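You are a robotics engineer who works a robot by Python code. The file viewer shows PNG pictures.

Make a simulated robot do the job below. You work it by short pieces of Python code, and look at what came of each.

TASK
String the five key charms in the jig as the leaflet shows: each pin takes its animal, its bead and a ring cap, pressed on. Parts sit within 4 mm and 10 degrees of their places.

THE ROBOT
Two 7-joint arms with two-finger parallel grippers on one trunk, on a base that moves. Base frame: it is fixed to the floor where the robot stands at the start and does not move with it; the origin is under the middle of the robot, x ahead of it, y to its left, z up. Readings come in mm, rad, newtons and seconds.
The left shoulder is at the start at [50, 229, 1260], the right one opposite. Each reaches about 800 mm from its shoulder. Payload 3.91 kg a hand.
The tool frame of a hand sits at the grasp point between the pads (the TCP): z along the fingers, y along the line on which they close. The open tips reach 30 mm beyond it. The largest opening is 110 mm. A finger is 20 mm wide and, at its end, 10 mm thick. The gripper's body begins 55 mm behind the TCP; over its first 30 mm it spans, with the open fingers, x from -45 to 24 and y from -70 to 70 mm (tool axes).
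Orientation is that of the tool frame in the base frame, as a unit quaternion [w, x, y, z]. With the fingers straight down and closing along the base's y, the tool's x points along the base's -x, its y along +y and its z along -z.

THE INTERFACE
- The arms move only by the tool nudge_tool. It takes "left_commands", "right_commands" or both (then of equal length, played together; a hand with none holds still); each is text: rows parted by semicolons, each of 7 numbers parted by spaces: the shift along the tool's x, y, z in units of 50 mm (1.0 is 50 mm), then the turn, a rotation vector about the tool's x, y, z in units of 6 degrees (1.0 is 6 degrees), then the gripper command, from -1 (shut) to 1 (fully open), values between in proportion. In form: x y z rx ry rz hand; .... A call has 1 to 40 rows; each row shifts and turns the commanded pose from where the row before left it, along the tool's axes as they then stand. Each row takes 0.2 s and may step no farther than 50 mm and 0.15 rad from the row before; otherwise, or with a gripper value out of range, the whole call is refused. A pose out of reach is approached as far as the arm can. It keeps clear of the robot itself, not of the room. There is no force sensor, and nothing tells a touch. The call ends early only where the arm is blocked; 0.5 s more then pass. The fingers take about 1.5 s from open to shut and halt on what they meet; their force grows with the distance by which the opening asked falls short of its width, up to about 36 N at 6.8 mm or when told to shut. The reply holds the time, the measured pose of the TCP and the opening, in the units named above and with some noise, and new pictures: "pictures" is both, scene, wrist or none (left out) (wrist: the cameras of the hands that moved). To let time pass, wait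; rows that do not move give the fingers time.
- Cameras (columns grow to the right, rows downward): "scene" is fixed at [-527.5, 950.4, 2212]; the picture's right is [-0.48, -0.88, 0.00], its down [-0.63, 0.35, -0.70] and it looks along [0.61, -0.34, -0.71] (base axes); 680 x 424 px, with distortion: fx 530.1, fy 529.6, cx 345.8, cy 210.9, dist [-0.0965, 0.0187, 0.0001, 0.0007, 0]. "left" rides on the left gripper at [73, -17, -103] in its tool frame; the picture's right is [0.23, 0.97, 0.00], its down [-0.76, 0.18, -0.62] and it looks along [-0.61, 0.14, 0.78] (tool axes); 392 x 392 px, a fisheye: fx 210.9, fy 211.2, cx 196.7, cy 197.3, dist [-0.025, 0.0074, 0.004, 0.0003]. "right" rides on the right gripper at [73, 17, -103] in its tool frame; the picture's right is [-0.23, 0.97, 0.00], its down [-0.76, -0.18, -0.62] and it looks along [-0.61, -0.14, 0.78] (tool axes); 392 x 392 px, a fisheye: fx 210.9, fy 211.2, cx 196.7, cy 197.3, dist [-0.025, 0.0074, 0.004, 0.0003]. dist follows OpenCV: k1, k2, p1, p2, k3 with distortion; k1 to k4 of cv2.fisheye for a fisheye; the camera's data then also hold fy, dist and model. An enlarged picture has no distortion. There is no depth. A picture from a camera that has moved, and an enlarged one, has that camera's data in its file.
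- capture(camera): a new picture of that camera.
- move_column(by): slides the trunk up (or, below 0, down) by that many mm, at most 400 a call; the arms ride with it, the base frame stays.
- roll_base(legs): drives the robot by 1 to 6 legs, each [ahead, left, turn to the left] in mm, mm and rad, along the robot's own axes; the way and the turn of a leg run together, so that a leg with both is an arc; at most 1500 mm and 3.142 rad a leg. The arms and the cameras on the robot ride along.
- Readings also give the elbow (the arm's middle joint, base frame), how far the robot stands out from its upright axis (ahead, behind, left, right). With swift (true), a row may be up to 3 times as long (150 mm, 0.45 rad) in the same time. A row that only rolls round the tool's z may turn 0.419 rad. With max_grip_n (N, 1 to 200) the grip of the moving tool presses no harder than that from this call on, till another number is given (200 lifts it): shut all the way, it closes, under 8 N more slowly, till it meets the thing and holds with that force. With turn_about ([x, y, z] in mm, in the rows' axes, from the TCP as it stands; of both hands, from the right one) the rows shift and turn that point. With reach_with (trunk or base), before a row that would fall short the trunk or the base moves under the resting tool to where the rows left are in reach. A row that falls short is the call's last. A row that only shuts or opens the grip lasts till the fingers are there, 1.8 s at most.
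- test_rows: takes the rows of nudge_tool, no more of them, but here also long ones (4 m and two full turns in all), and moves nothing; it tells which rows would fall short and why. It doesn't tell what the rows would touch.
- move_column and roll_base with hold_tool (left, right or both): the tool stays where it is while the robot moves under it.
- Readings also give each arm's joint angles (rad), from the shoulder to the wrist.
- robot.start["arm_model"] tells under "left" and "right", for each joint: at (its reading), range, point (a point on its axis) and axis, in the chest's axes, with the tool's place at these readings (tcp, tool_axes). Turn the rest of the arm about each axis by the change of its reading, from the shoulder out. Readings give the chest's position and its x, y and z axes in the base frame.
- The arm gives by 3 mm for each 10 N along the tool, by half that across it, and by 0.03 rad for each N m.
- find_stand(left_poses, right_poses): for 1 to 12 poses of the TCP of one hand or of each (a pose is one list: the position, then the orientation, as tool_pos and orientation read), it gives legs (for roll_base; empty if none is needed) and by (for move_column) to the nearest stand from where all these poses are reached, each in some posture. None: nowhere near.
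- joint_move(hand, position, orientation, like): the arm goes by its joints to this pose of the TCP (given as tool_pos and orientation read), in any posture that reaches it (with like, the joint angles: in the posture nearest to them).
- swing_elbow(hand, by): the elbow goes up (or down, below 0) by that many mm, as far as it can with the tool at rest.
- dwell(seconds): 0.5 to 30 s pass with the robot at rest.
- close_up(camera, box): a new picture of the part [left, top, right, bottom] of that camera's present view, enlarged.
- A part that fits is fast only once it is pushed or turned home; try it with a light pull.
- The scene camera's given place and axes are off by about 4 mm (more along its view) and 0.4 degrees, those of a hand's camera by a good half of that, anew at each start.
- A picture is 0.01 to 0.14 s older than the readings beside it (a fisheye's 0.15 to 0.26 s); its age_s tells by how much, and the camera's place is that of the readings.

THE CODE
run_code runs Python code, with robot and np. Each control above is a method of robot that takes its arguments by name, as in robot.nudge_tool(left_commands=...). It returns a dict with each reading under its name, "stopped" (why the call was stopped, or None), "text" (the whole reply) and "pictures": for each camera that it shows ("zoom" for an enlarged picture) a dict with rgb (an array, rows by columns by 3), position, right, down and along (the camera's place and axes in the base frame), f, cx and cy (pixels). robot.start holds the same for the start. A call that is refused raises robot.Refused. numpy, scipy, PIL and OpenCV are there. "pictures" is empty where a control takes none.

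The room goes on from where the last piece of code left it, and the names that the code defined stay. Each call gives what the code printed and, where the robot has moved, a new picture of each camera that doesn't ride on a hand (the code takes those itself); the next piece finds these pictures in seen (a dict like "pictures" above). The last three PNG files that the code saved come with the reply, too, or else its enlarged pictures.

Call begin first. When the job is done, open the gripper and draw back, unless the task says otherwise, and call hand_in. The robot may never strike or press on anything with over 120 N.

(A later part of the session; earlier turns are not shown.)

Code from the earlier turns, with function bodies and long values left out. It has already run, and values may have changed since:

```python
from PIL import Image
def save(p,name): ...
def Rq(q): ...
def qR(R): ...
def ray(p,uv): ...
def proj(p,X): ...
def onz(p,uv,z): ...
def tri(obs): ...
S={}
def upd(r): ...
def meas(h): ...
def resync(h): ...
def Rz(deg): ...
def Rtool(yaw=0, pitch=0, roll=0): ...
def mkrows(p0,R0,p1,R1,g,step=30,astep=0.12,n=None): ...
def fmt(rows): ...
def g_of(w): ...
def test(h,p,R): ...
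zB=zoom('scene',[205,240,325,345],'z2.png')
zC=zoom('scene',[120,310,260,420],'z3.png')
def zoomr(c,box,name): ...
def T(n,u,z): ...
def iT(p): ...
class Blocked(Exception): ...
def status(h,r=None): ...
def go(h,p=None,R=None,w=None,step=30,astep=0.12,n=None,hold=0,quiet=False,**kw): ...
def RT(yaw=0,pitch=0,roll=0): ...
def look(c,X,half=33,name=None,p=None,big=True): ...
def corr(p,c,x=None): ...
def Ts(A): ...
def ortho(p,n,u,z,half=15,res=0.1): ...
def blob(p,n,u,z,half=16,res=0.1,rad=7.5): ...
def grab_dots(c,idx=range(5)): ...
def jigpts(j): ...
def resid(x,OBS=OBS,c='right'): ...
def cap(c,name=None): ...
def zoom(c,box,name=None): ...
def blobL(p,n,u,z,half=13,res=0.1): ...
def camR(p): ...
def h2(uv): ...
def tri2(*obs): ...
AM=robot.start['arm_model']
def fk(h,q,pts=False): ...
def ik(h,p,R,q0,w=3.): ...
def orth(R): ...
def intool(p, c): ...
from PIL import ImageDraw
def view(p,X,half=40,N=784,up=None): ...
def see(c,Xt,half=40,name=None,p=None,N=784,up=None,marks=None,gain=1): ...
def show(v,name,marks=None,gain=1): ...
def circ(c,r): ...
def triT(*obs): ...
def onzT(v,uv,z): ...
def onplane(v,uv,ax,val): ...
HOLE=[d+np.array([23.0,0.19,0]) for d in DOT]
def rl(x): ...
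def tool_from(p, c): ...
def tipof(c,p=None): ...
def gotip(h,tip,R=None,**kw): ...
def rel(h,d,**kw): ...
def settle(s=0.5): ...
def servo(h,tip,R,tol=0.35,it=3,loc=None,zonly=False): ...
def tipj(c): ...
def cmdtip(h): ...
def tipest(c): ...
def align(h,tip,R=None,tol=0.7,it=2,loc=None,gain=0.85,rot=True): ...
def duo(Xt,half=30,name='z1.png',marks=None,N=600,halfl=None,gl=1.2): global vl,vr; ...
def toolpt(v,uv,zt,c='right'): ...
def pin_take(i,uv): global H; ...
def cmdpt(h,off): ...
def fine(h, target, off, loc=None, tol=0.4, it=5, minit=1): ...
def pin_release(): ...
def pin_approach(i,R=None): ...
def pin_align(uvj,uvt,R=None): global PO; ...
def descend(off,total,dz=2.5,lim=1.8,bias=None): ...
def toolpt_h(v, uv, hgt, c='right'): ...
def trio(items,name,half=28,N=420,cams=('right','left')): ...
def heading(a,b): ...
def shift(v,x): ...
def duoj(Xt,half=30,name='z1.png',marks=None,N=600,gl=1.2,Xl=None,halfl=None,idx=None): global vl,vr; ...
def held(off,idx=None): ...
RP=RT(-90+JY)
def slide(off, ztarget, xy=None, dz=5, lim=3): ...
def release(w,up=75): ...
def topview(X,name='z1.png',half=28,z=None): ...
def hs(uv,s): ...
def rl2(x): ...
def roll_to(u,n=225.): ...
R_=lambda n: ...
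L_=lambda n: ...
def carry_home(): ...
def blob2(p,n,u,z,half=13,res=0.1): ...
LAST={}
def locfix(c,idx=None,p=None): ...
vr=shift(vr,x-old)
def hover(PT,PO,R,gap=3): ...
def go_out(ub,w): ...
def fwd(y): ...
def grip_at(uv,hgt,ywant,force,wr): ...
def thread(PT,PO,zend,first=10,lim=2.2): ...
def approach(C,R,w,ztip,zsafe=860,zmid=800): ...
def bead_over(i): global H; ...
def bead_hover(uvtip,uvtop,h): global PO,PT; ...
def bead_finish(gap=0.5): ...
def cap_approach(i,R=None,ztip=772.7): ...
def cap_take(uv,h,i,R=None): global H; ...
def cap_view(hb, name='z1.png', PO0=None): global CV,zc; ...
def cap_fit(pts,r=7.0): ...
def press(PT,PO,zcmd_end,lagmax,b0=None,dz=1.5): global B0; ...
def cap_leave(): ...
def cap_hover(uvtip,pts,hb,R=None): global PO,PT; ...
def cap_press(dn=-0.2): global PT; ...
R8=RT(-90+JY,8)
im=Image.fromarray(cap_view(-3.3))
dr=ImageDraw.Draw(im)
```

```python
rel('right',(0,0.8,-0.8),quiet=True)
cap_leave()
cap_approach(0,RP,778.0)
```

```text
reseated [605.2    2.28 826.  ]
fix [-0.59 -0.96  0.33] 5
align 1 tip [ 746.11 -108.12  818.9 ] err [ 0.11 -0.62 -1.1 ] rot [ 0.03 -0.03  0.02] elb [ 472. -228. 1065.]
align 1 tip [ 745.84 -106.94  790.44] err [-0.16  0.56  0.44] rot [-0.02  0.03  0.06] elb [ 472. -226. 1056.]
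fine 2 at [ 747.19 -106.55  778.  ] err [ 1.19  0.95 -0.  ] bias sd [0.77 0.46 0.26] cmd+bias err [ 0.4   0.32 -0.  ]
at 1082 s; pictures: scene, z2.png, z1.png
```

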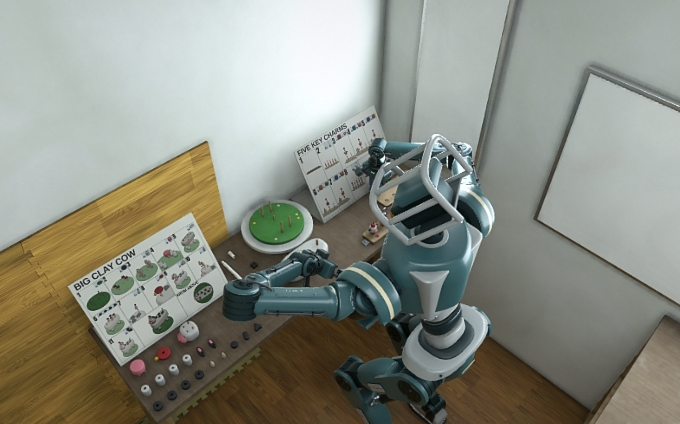

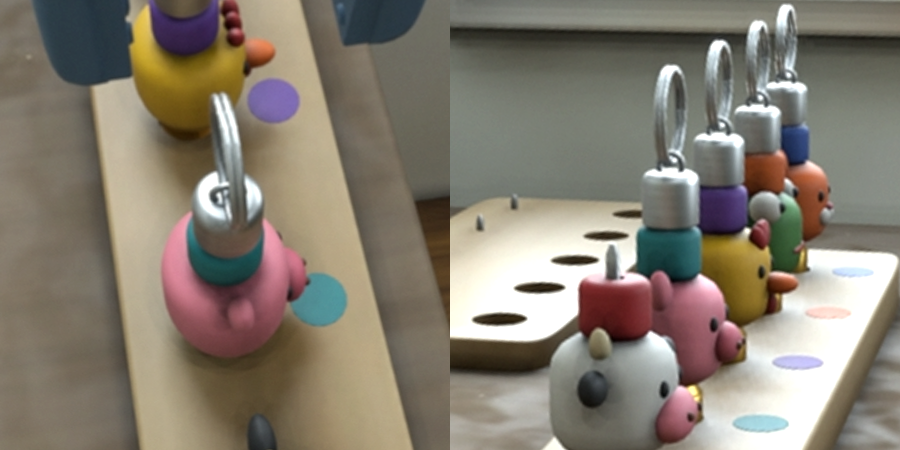

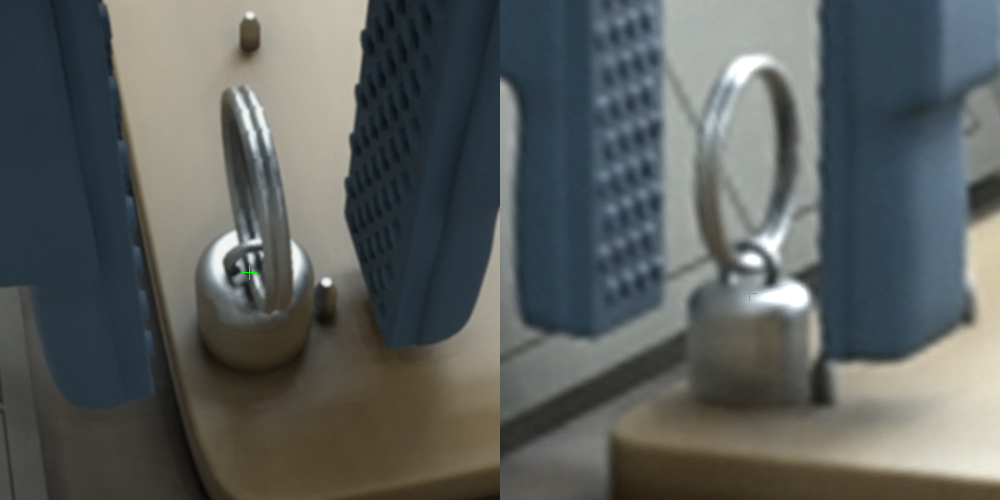

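```python
j=toolpt_h(vr,(255,273),5.2); print(j)
go('right',w=0,max_grip_n=10,quiet=True); settle(); print('w',S['right_gripper_width'])
assert 11<S['right_gripper_width']<15
z0,_=tipest('right')
rel('right',(0,0,10),step=2,quiet=True); settle(); print('w',S['right_gripper_width'])
rel('right',(-6,-23,0),step=5,quiet=True); rel('right',(0,0,-6),step=2,quiet=True); settle(); print(z0,tipest('right')[0])
duo((741,-130,790),28,'z1.png',N=500);
```

```text
[-0.34 -0.33 24.8 ]
w 13.5
w 13.5
[ 747.18 -106.55  778.  ] [ 740.15 -131.61  782.11]
at 1088 s; pictures: scene, z1.png
```

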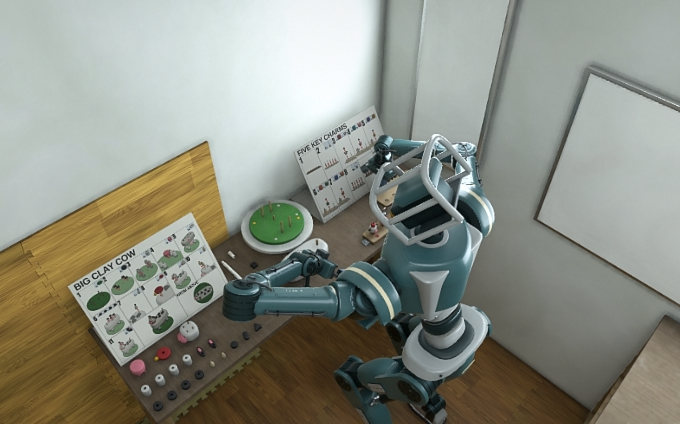

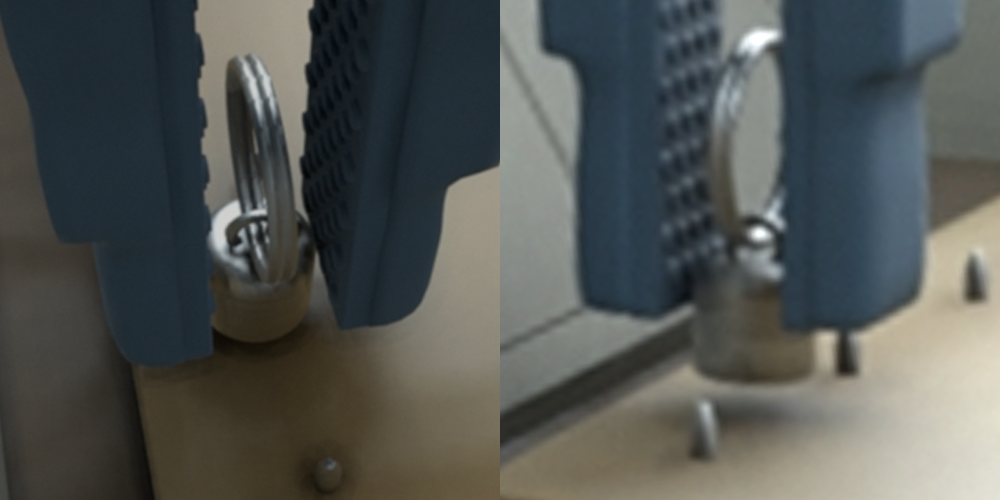

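```python
rel('right',(0,0,-4.8),step=1,quiet=True); settle(); print(tipest('right')[0])
go('right',w=24,quiet=True); settle()
t,_=tipest('right'); rel('right',(0,0,-4.3),step=1.5,quiet=True); settle(); print(tipest('right')[0])
duo((t[0],t[1],788),28,'z1.png',N=500);
```

```text
[ 740.61 -129.98  778.02]
[ 741.23 -130.37  772.39]
at 1093 s; pictures: scene, z1.png
```

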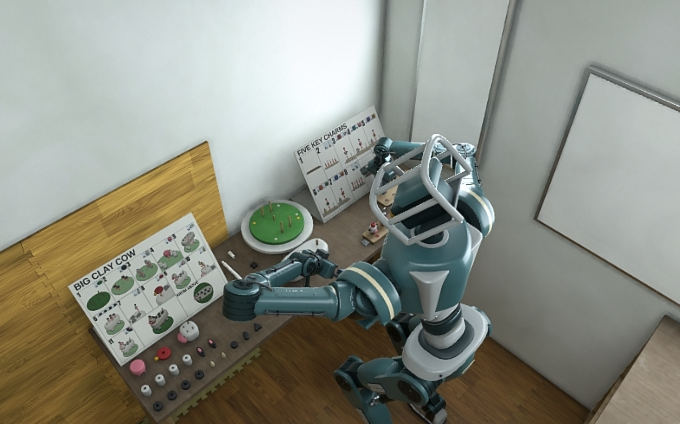

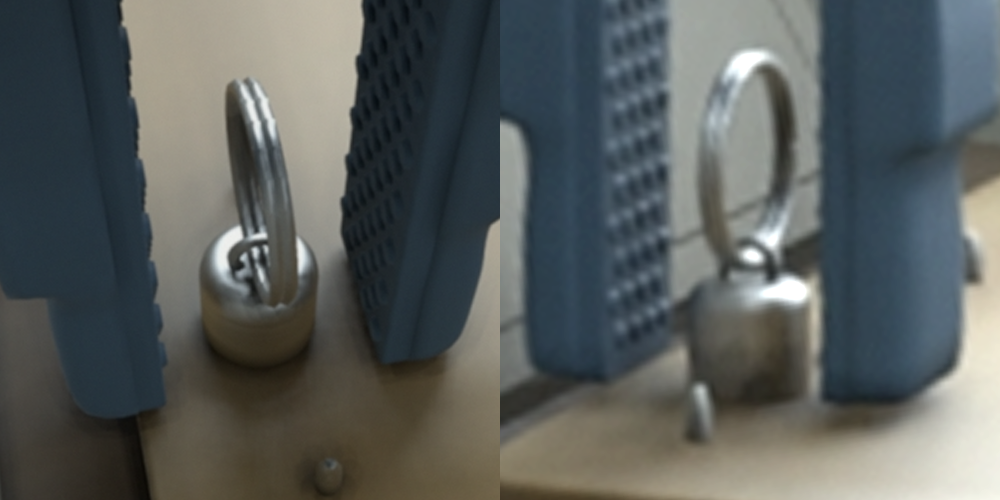

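```python
cap_take((259,267),10.8,0)
im=Image.fromarray(cap_view(-2.5)); dr=ImageDraw.Draw(im); dr.ellipse([100,100,380,380],outline=(0,255,0)); im.point(lambda v:min(255,v*1.5)).save('z2.png')
```

```text
in tool [ 0.2  -0.15 19.2 ]
w 13.1
w 12.5
fix [-1.32  0.16 -0.77] 2
{'dots': [(0, 63), (2, 87)]}
at 1104 s; pictures: scene, z1.png, z2.png
```

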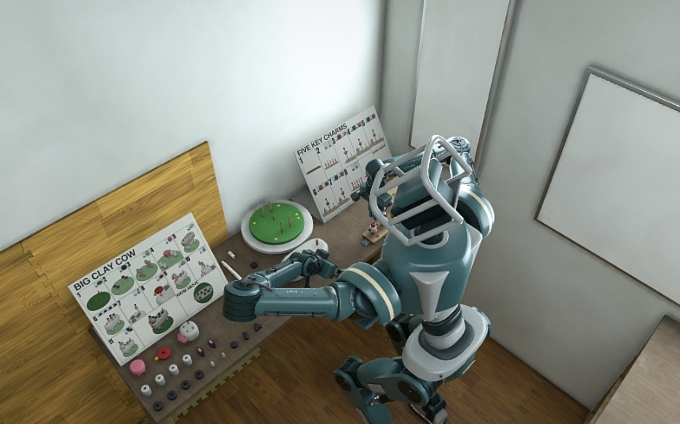

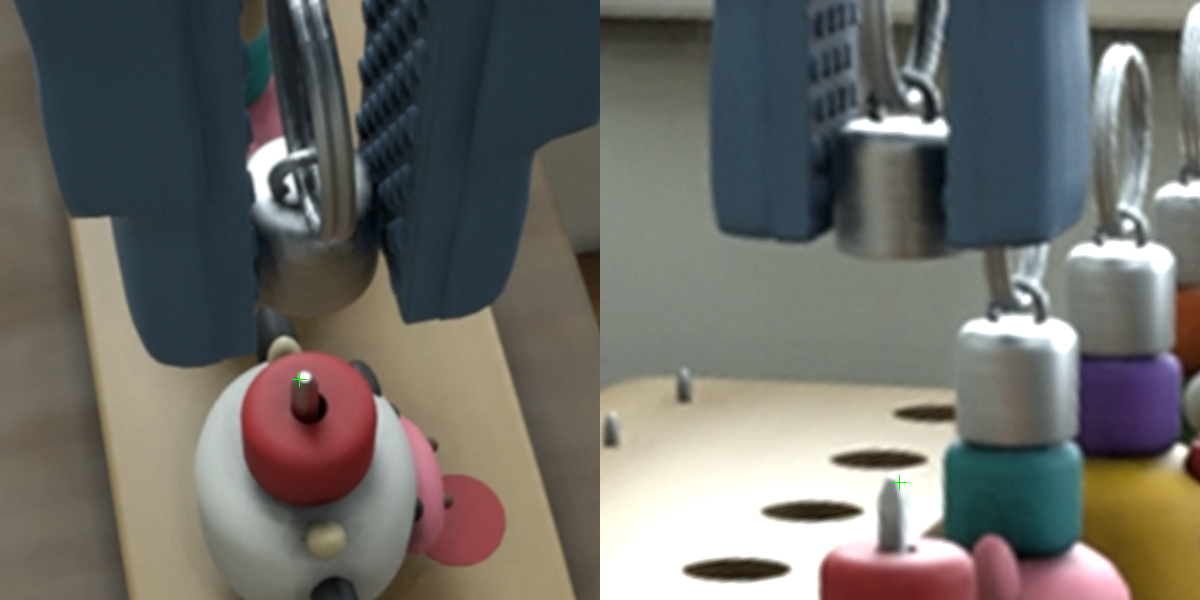

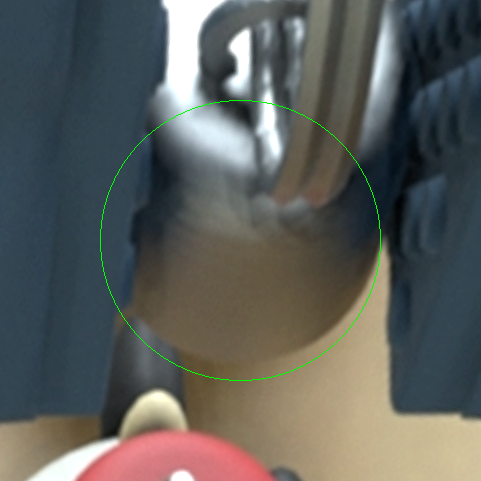

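```python
cap_hover((305,376),[(241,364),(300,352),(343,322),(370,280),(165,342),(135,316)],-2.0)
```

```text
res [-0.03  0.    0.03 -0.01  0.    0.02]
tip [604.51  59.51 833.3 ] [605.19  59.8  776.73] PO [-0.28 -0.02 32.  ]
align 1 tip [604.34  58.54 842.84] err [-0.17 -0.96 -0.46] rot [-0.02 -0.04  0.02] elb [ 483. -218. 1065.]
fine 4 at [604.58  60.16 837.06] err [0.07 0.66 0.76] bias sd [0.19 0.46 0.55] cmd+bias err [0.01 0.13 0.15]
{'dots': [(0, 62), (2, 72)]}
fix [-0.25  0.12  0.25] 2
at 1111 s; pictures: scene, z1.png
```

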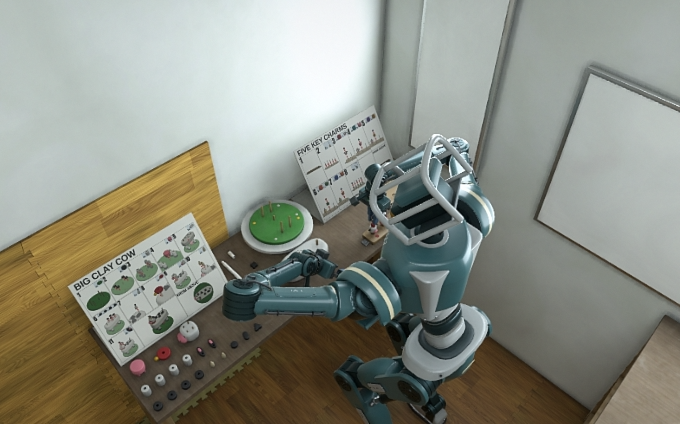

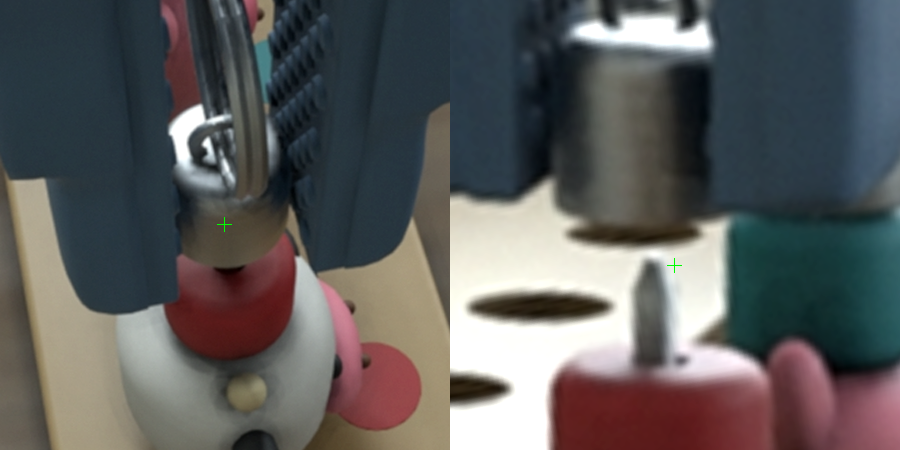

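```python
cap_press(0)
```

```text
z 835.7 lag [-0.12  0.56  0.94]
  z 833.1 lag [-0.09  0.7  -0.16]
  z 832.3 lag [-0.08  0.67  0.49]
  z 830.9 lag [0.   0.75 0.61]
  z 827.4 lag [-0.08  0.62 -1.42]
  z 826.3 lag [-0.16  0.53 -1.04]
  z 826.2 lag [-0.15  0.66  0.41]
  z 826.5 lag [0.31 1.18 1.23]
  z 825.9 lag [0.3  0.6  2.63]
  z 826.6 lag [0.42 1.   5.37]
  z 826.3 lag [0.79 1.41 7.05]
relaxed [604.5   60.44 826.38]
pulled [604.73  59.35 828.75]
at 1126 s; pictures: scene, z1.png
```

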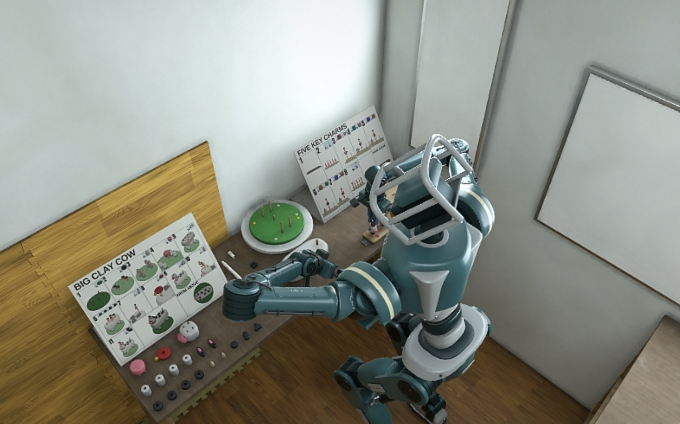

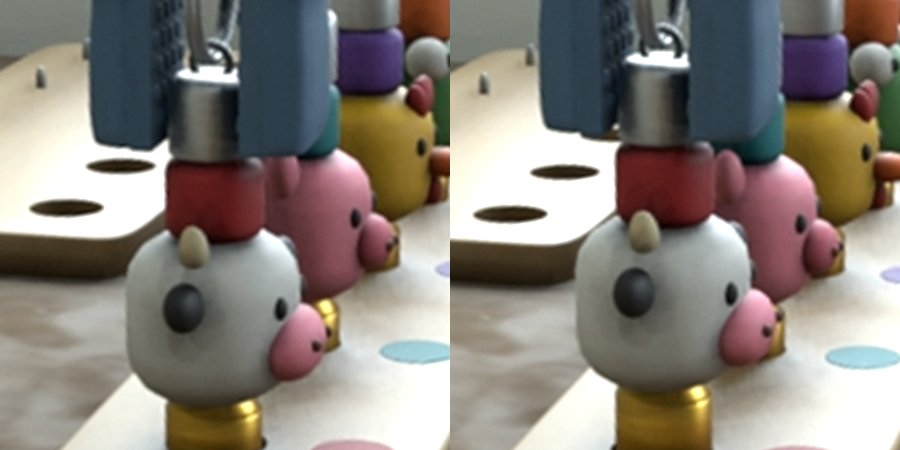

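```python
cap_leave()
rel('right',(0,0,15),quiet=True)
ims=[]
for i in range(5):
    gotip('right',(HOLE[i][0]+73,HOLE[i][1]-17,905),RT(0),w=60,quiet=True); settle()
    ims.append(topview(HOLE[i]+[0,0,40],None,half=30).resize((400,400),Image.LANCZOS)); print(iT(S['right_elbow']).round(),LAST)
im=Image.new('RGB',(1200,800))
for i,a in enumerate(ims): im.paste(a,(400*(i%3),400*(i//3)))
im.save('z1.png')
```

```text
reseated [605.44  59.88 826.23]
fix [-0.34 -0.46  0.25] 4
[ 500. -202. 1090.] {'dots': [(0, 64), (1, 71), (2, 81), (3, 88)]}
[ 472. -231. 1088.] {'dots': [(0, 65), (1, 67), (2, 64), (3, 85), (4, 67)]}
[ 436. -252. 1085.] {'dots': [(1, 66), (2, 47), (3, 74), (4, 76)]}
[ 412. -271. 1087.] {'dots': [(2, 63), (3, 74), (4, 77)]}
[ 389. -278. 1089.] {'dots': [(3, 74), (4, 74)]}
at 1142 s; pictures: scene, z2.png, z1.png
```

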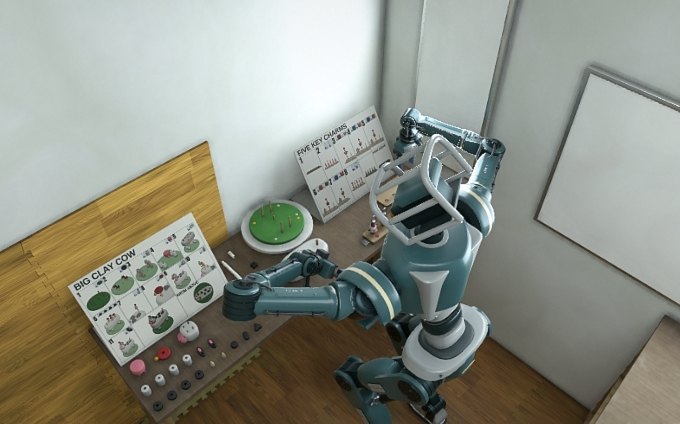

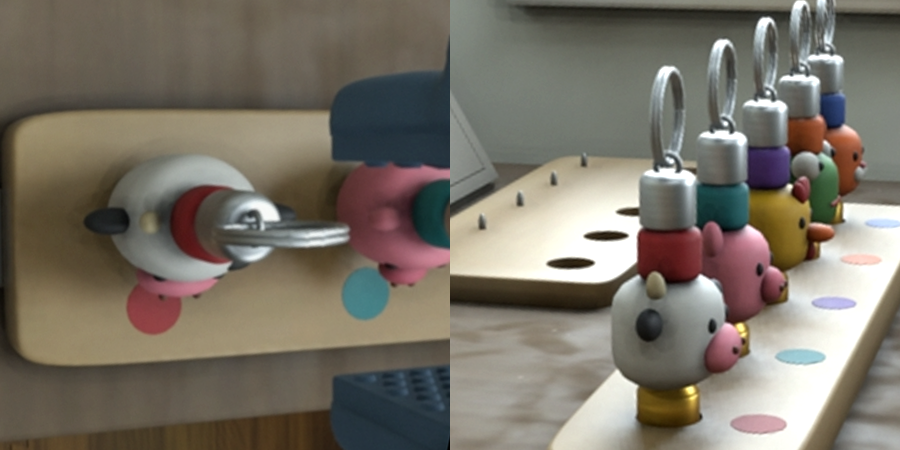

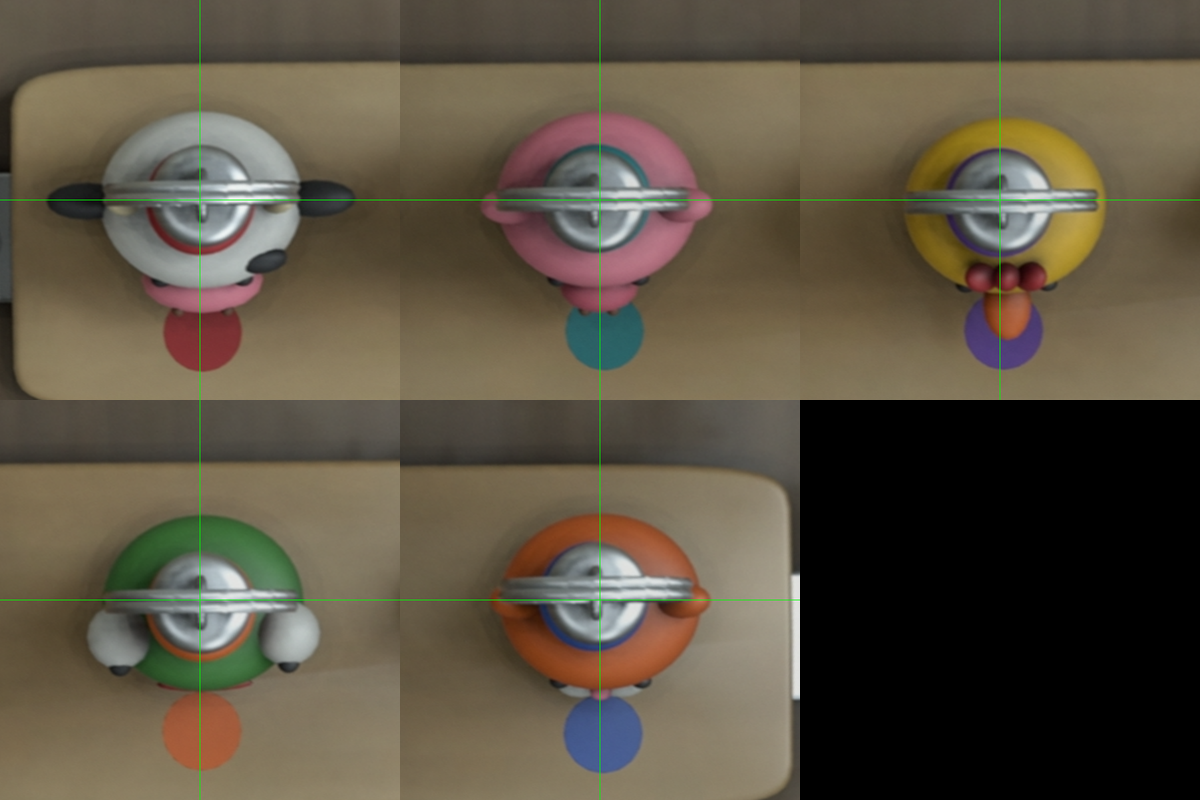

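```python
gotip('right',(600,-20,930),RT(0),w=110,step=20)
gotip('right',(560,0,930),RT(0,20),step=15); settle()
vf=see('right',(606,-56,815),150,'z3.png',N=784)
vl=see('left',(606,-30,822),58,'z2.png',N=700,marks=[h+[0,0,10+26.5+13] for h in HOLE]+[h+[0,0,10+26.5+13+13+28] for h in HOLE],gain=1.2)
zB2=zoom('scene',[205,240,325,345]); zC2=zoom('scene',[120,310,260,420])
im=Image.new('RGB',(1360,846))
for k,a in enumerate([zB,zB2,zC,zC2]): im.paste(Image.fromarray(a['rgb']),(680*(k%2),423*(k//2)))
im.resize((1020,635)).save('z1.png')
```

```text
right t=1144.7 T-pos [597.77 -23.55 955.5 ] err [-2.23 -3.55 -4.5 ] rot [-0.21 -0.15  0.07] w 110.1 elb [ 423. -267. 1094.] stop None
right t=1145.8 T-pos [556.66  -7.24 954.  ] err [ 6.92 -7.24 -4.19] rot [-0.73  2.13 -0.12] w 110.1 elb [ 386. -280. 1091.] stop None
at 1146 s; pictures: scene, z3.png, z2.png, z1.png
```

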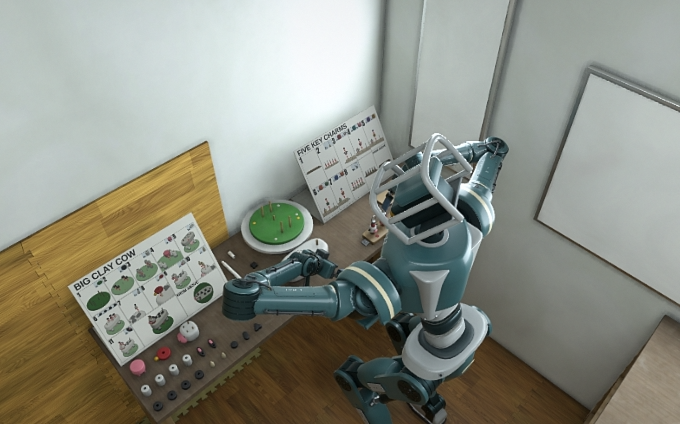

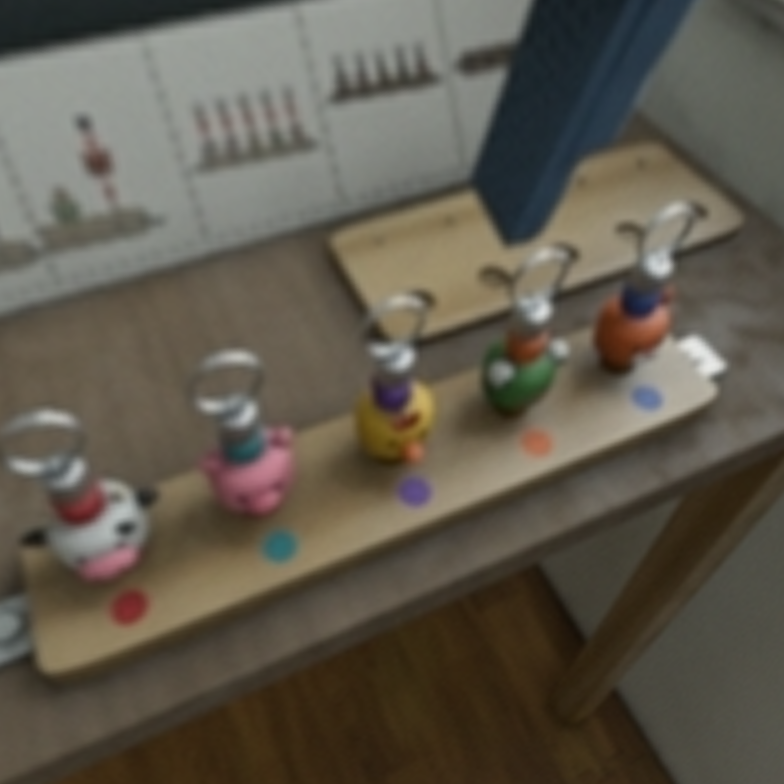

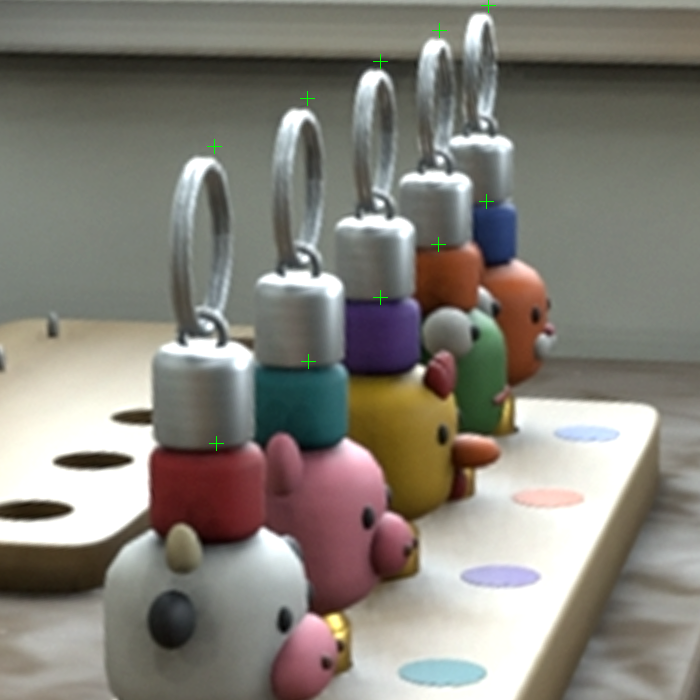

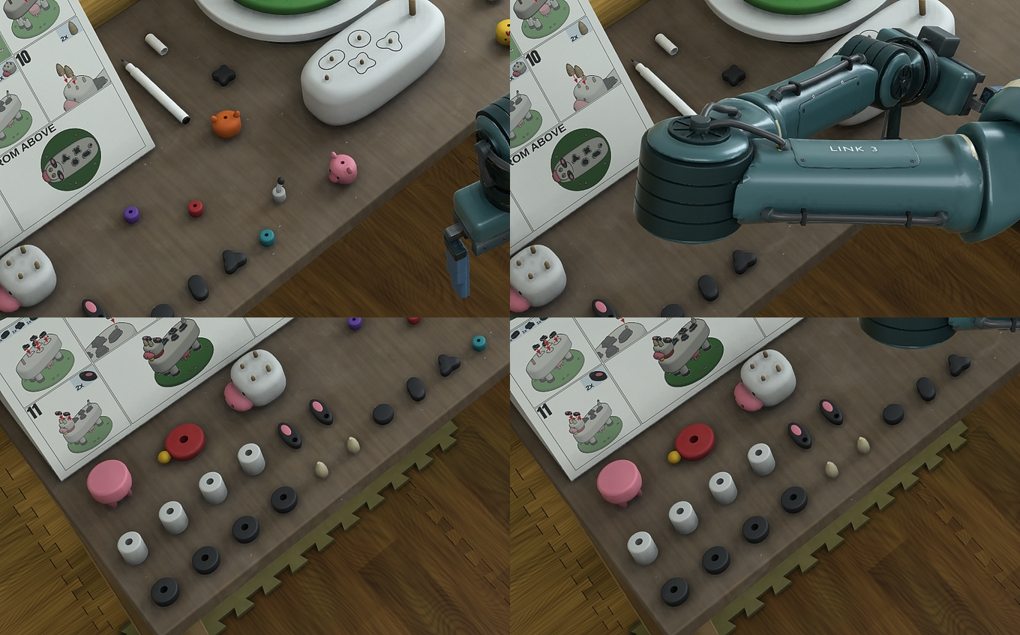

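```python
print(S['right_joint angles'],AM['right']['range'])
resync('right')
roll_to(330,40)
print(S['left_gripper_width'],S['right_gripper_width'],iT(S['right_tool_pos']),iT(S['left_tool_pos']))
a=zoom('scene',[325,170,445,265],'z1.png'); b=zoom('scene',[205,200,345,345],'z2.png')
```

```text
[1.525, 1.288, -1.321, 2.515, -1.7, 1.6, -1.923] [[-1.15192, 2.96706], [-0.40143, 2.56563], [-2.56563, 2.56563], [0.03491, 2.51327], [-2.86234, 2.86234], [-2.00713, 2.00713], [-3.00197, 3.00197]]
base [ 44.15 333.79] 16.32929716122846 None
109.5 110.1 [373.05  84.31 954.9 ] [356.92 431.31 897.5 ]
at 1149 s; pictures: scene, z1.png, z2.png
```

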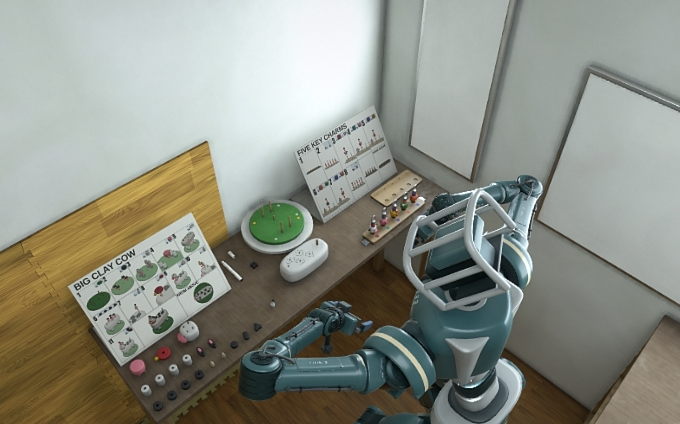

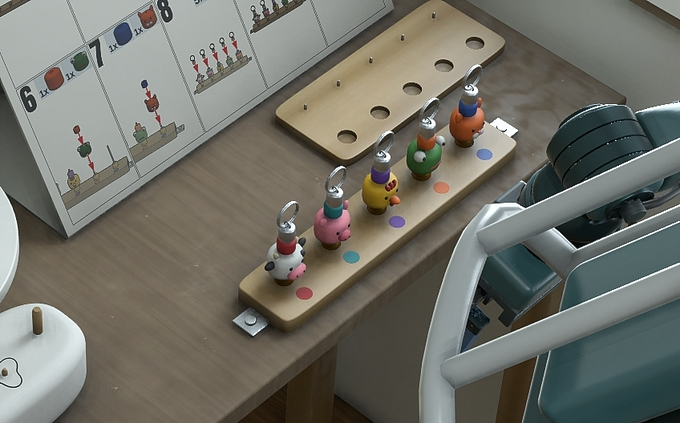

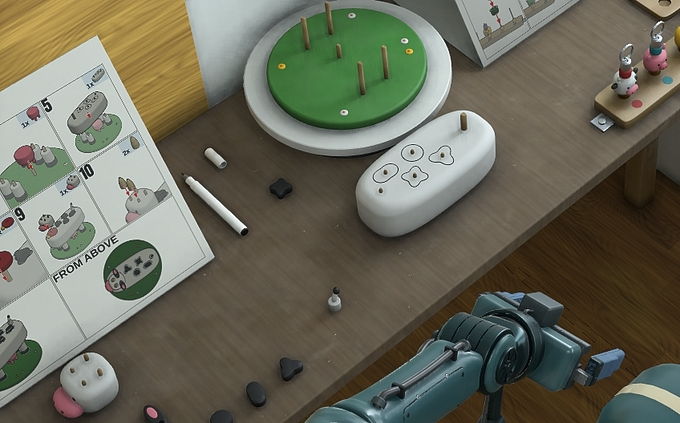

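Request:
hand_in()

```text
Handed in.
```

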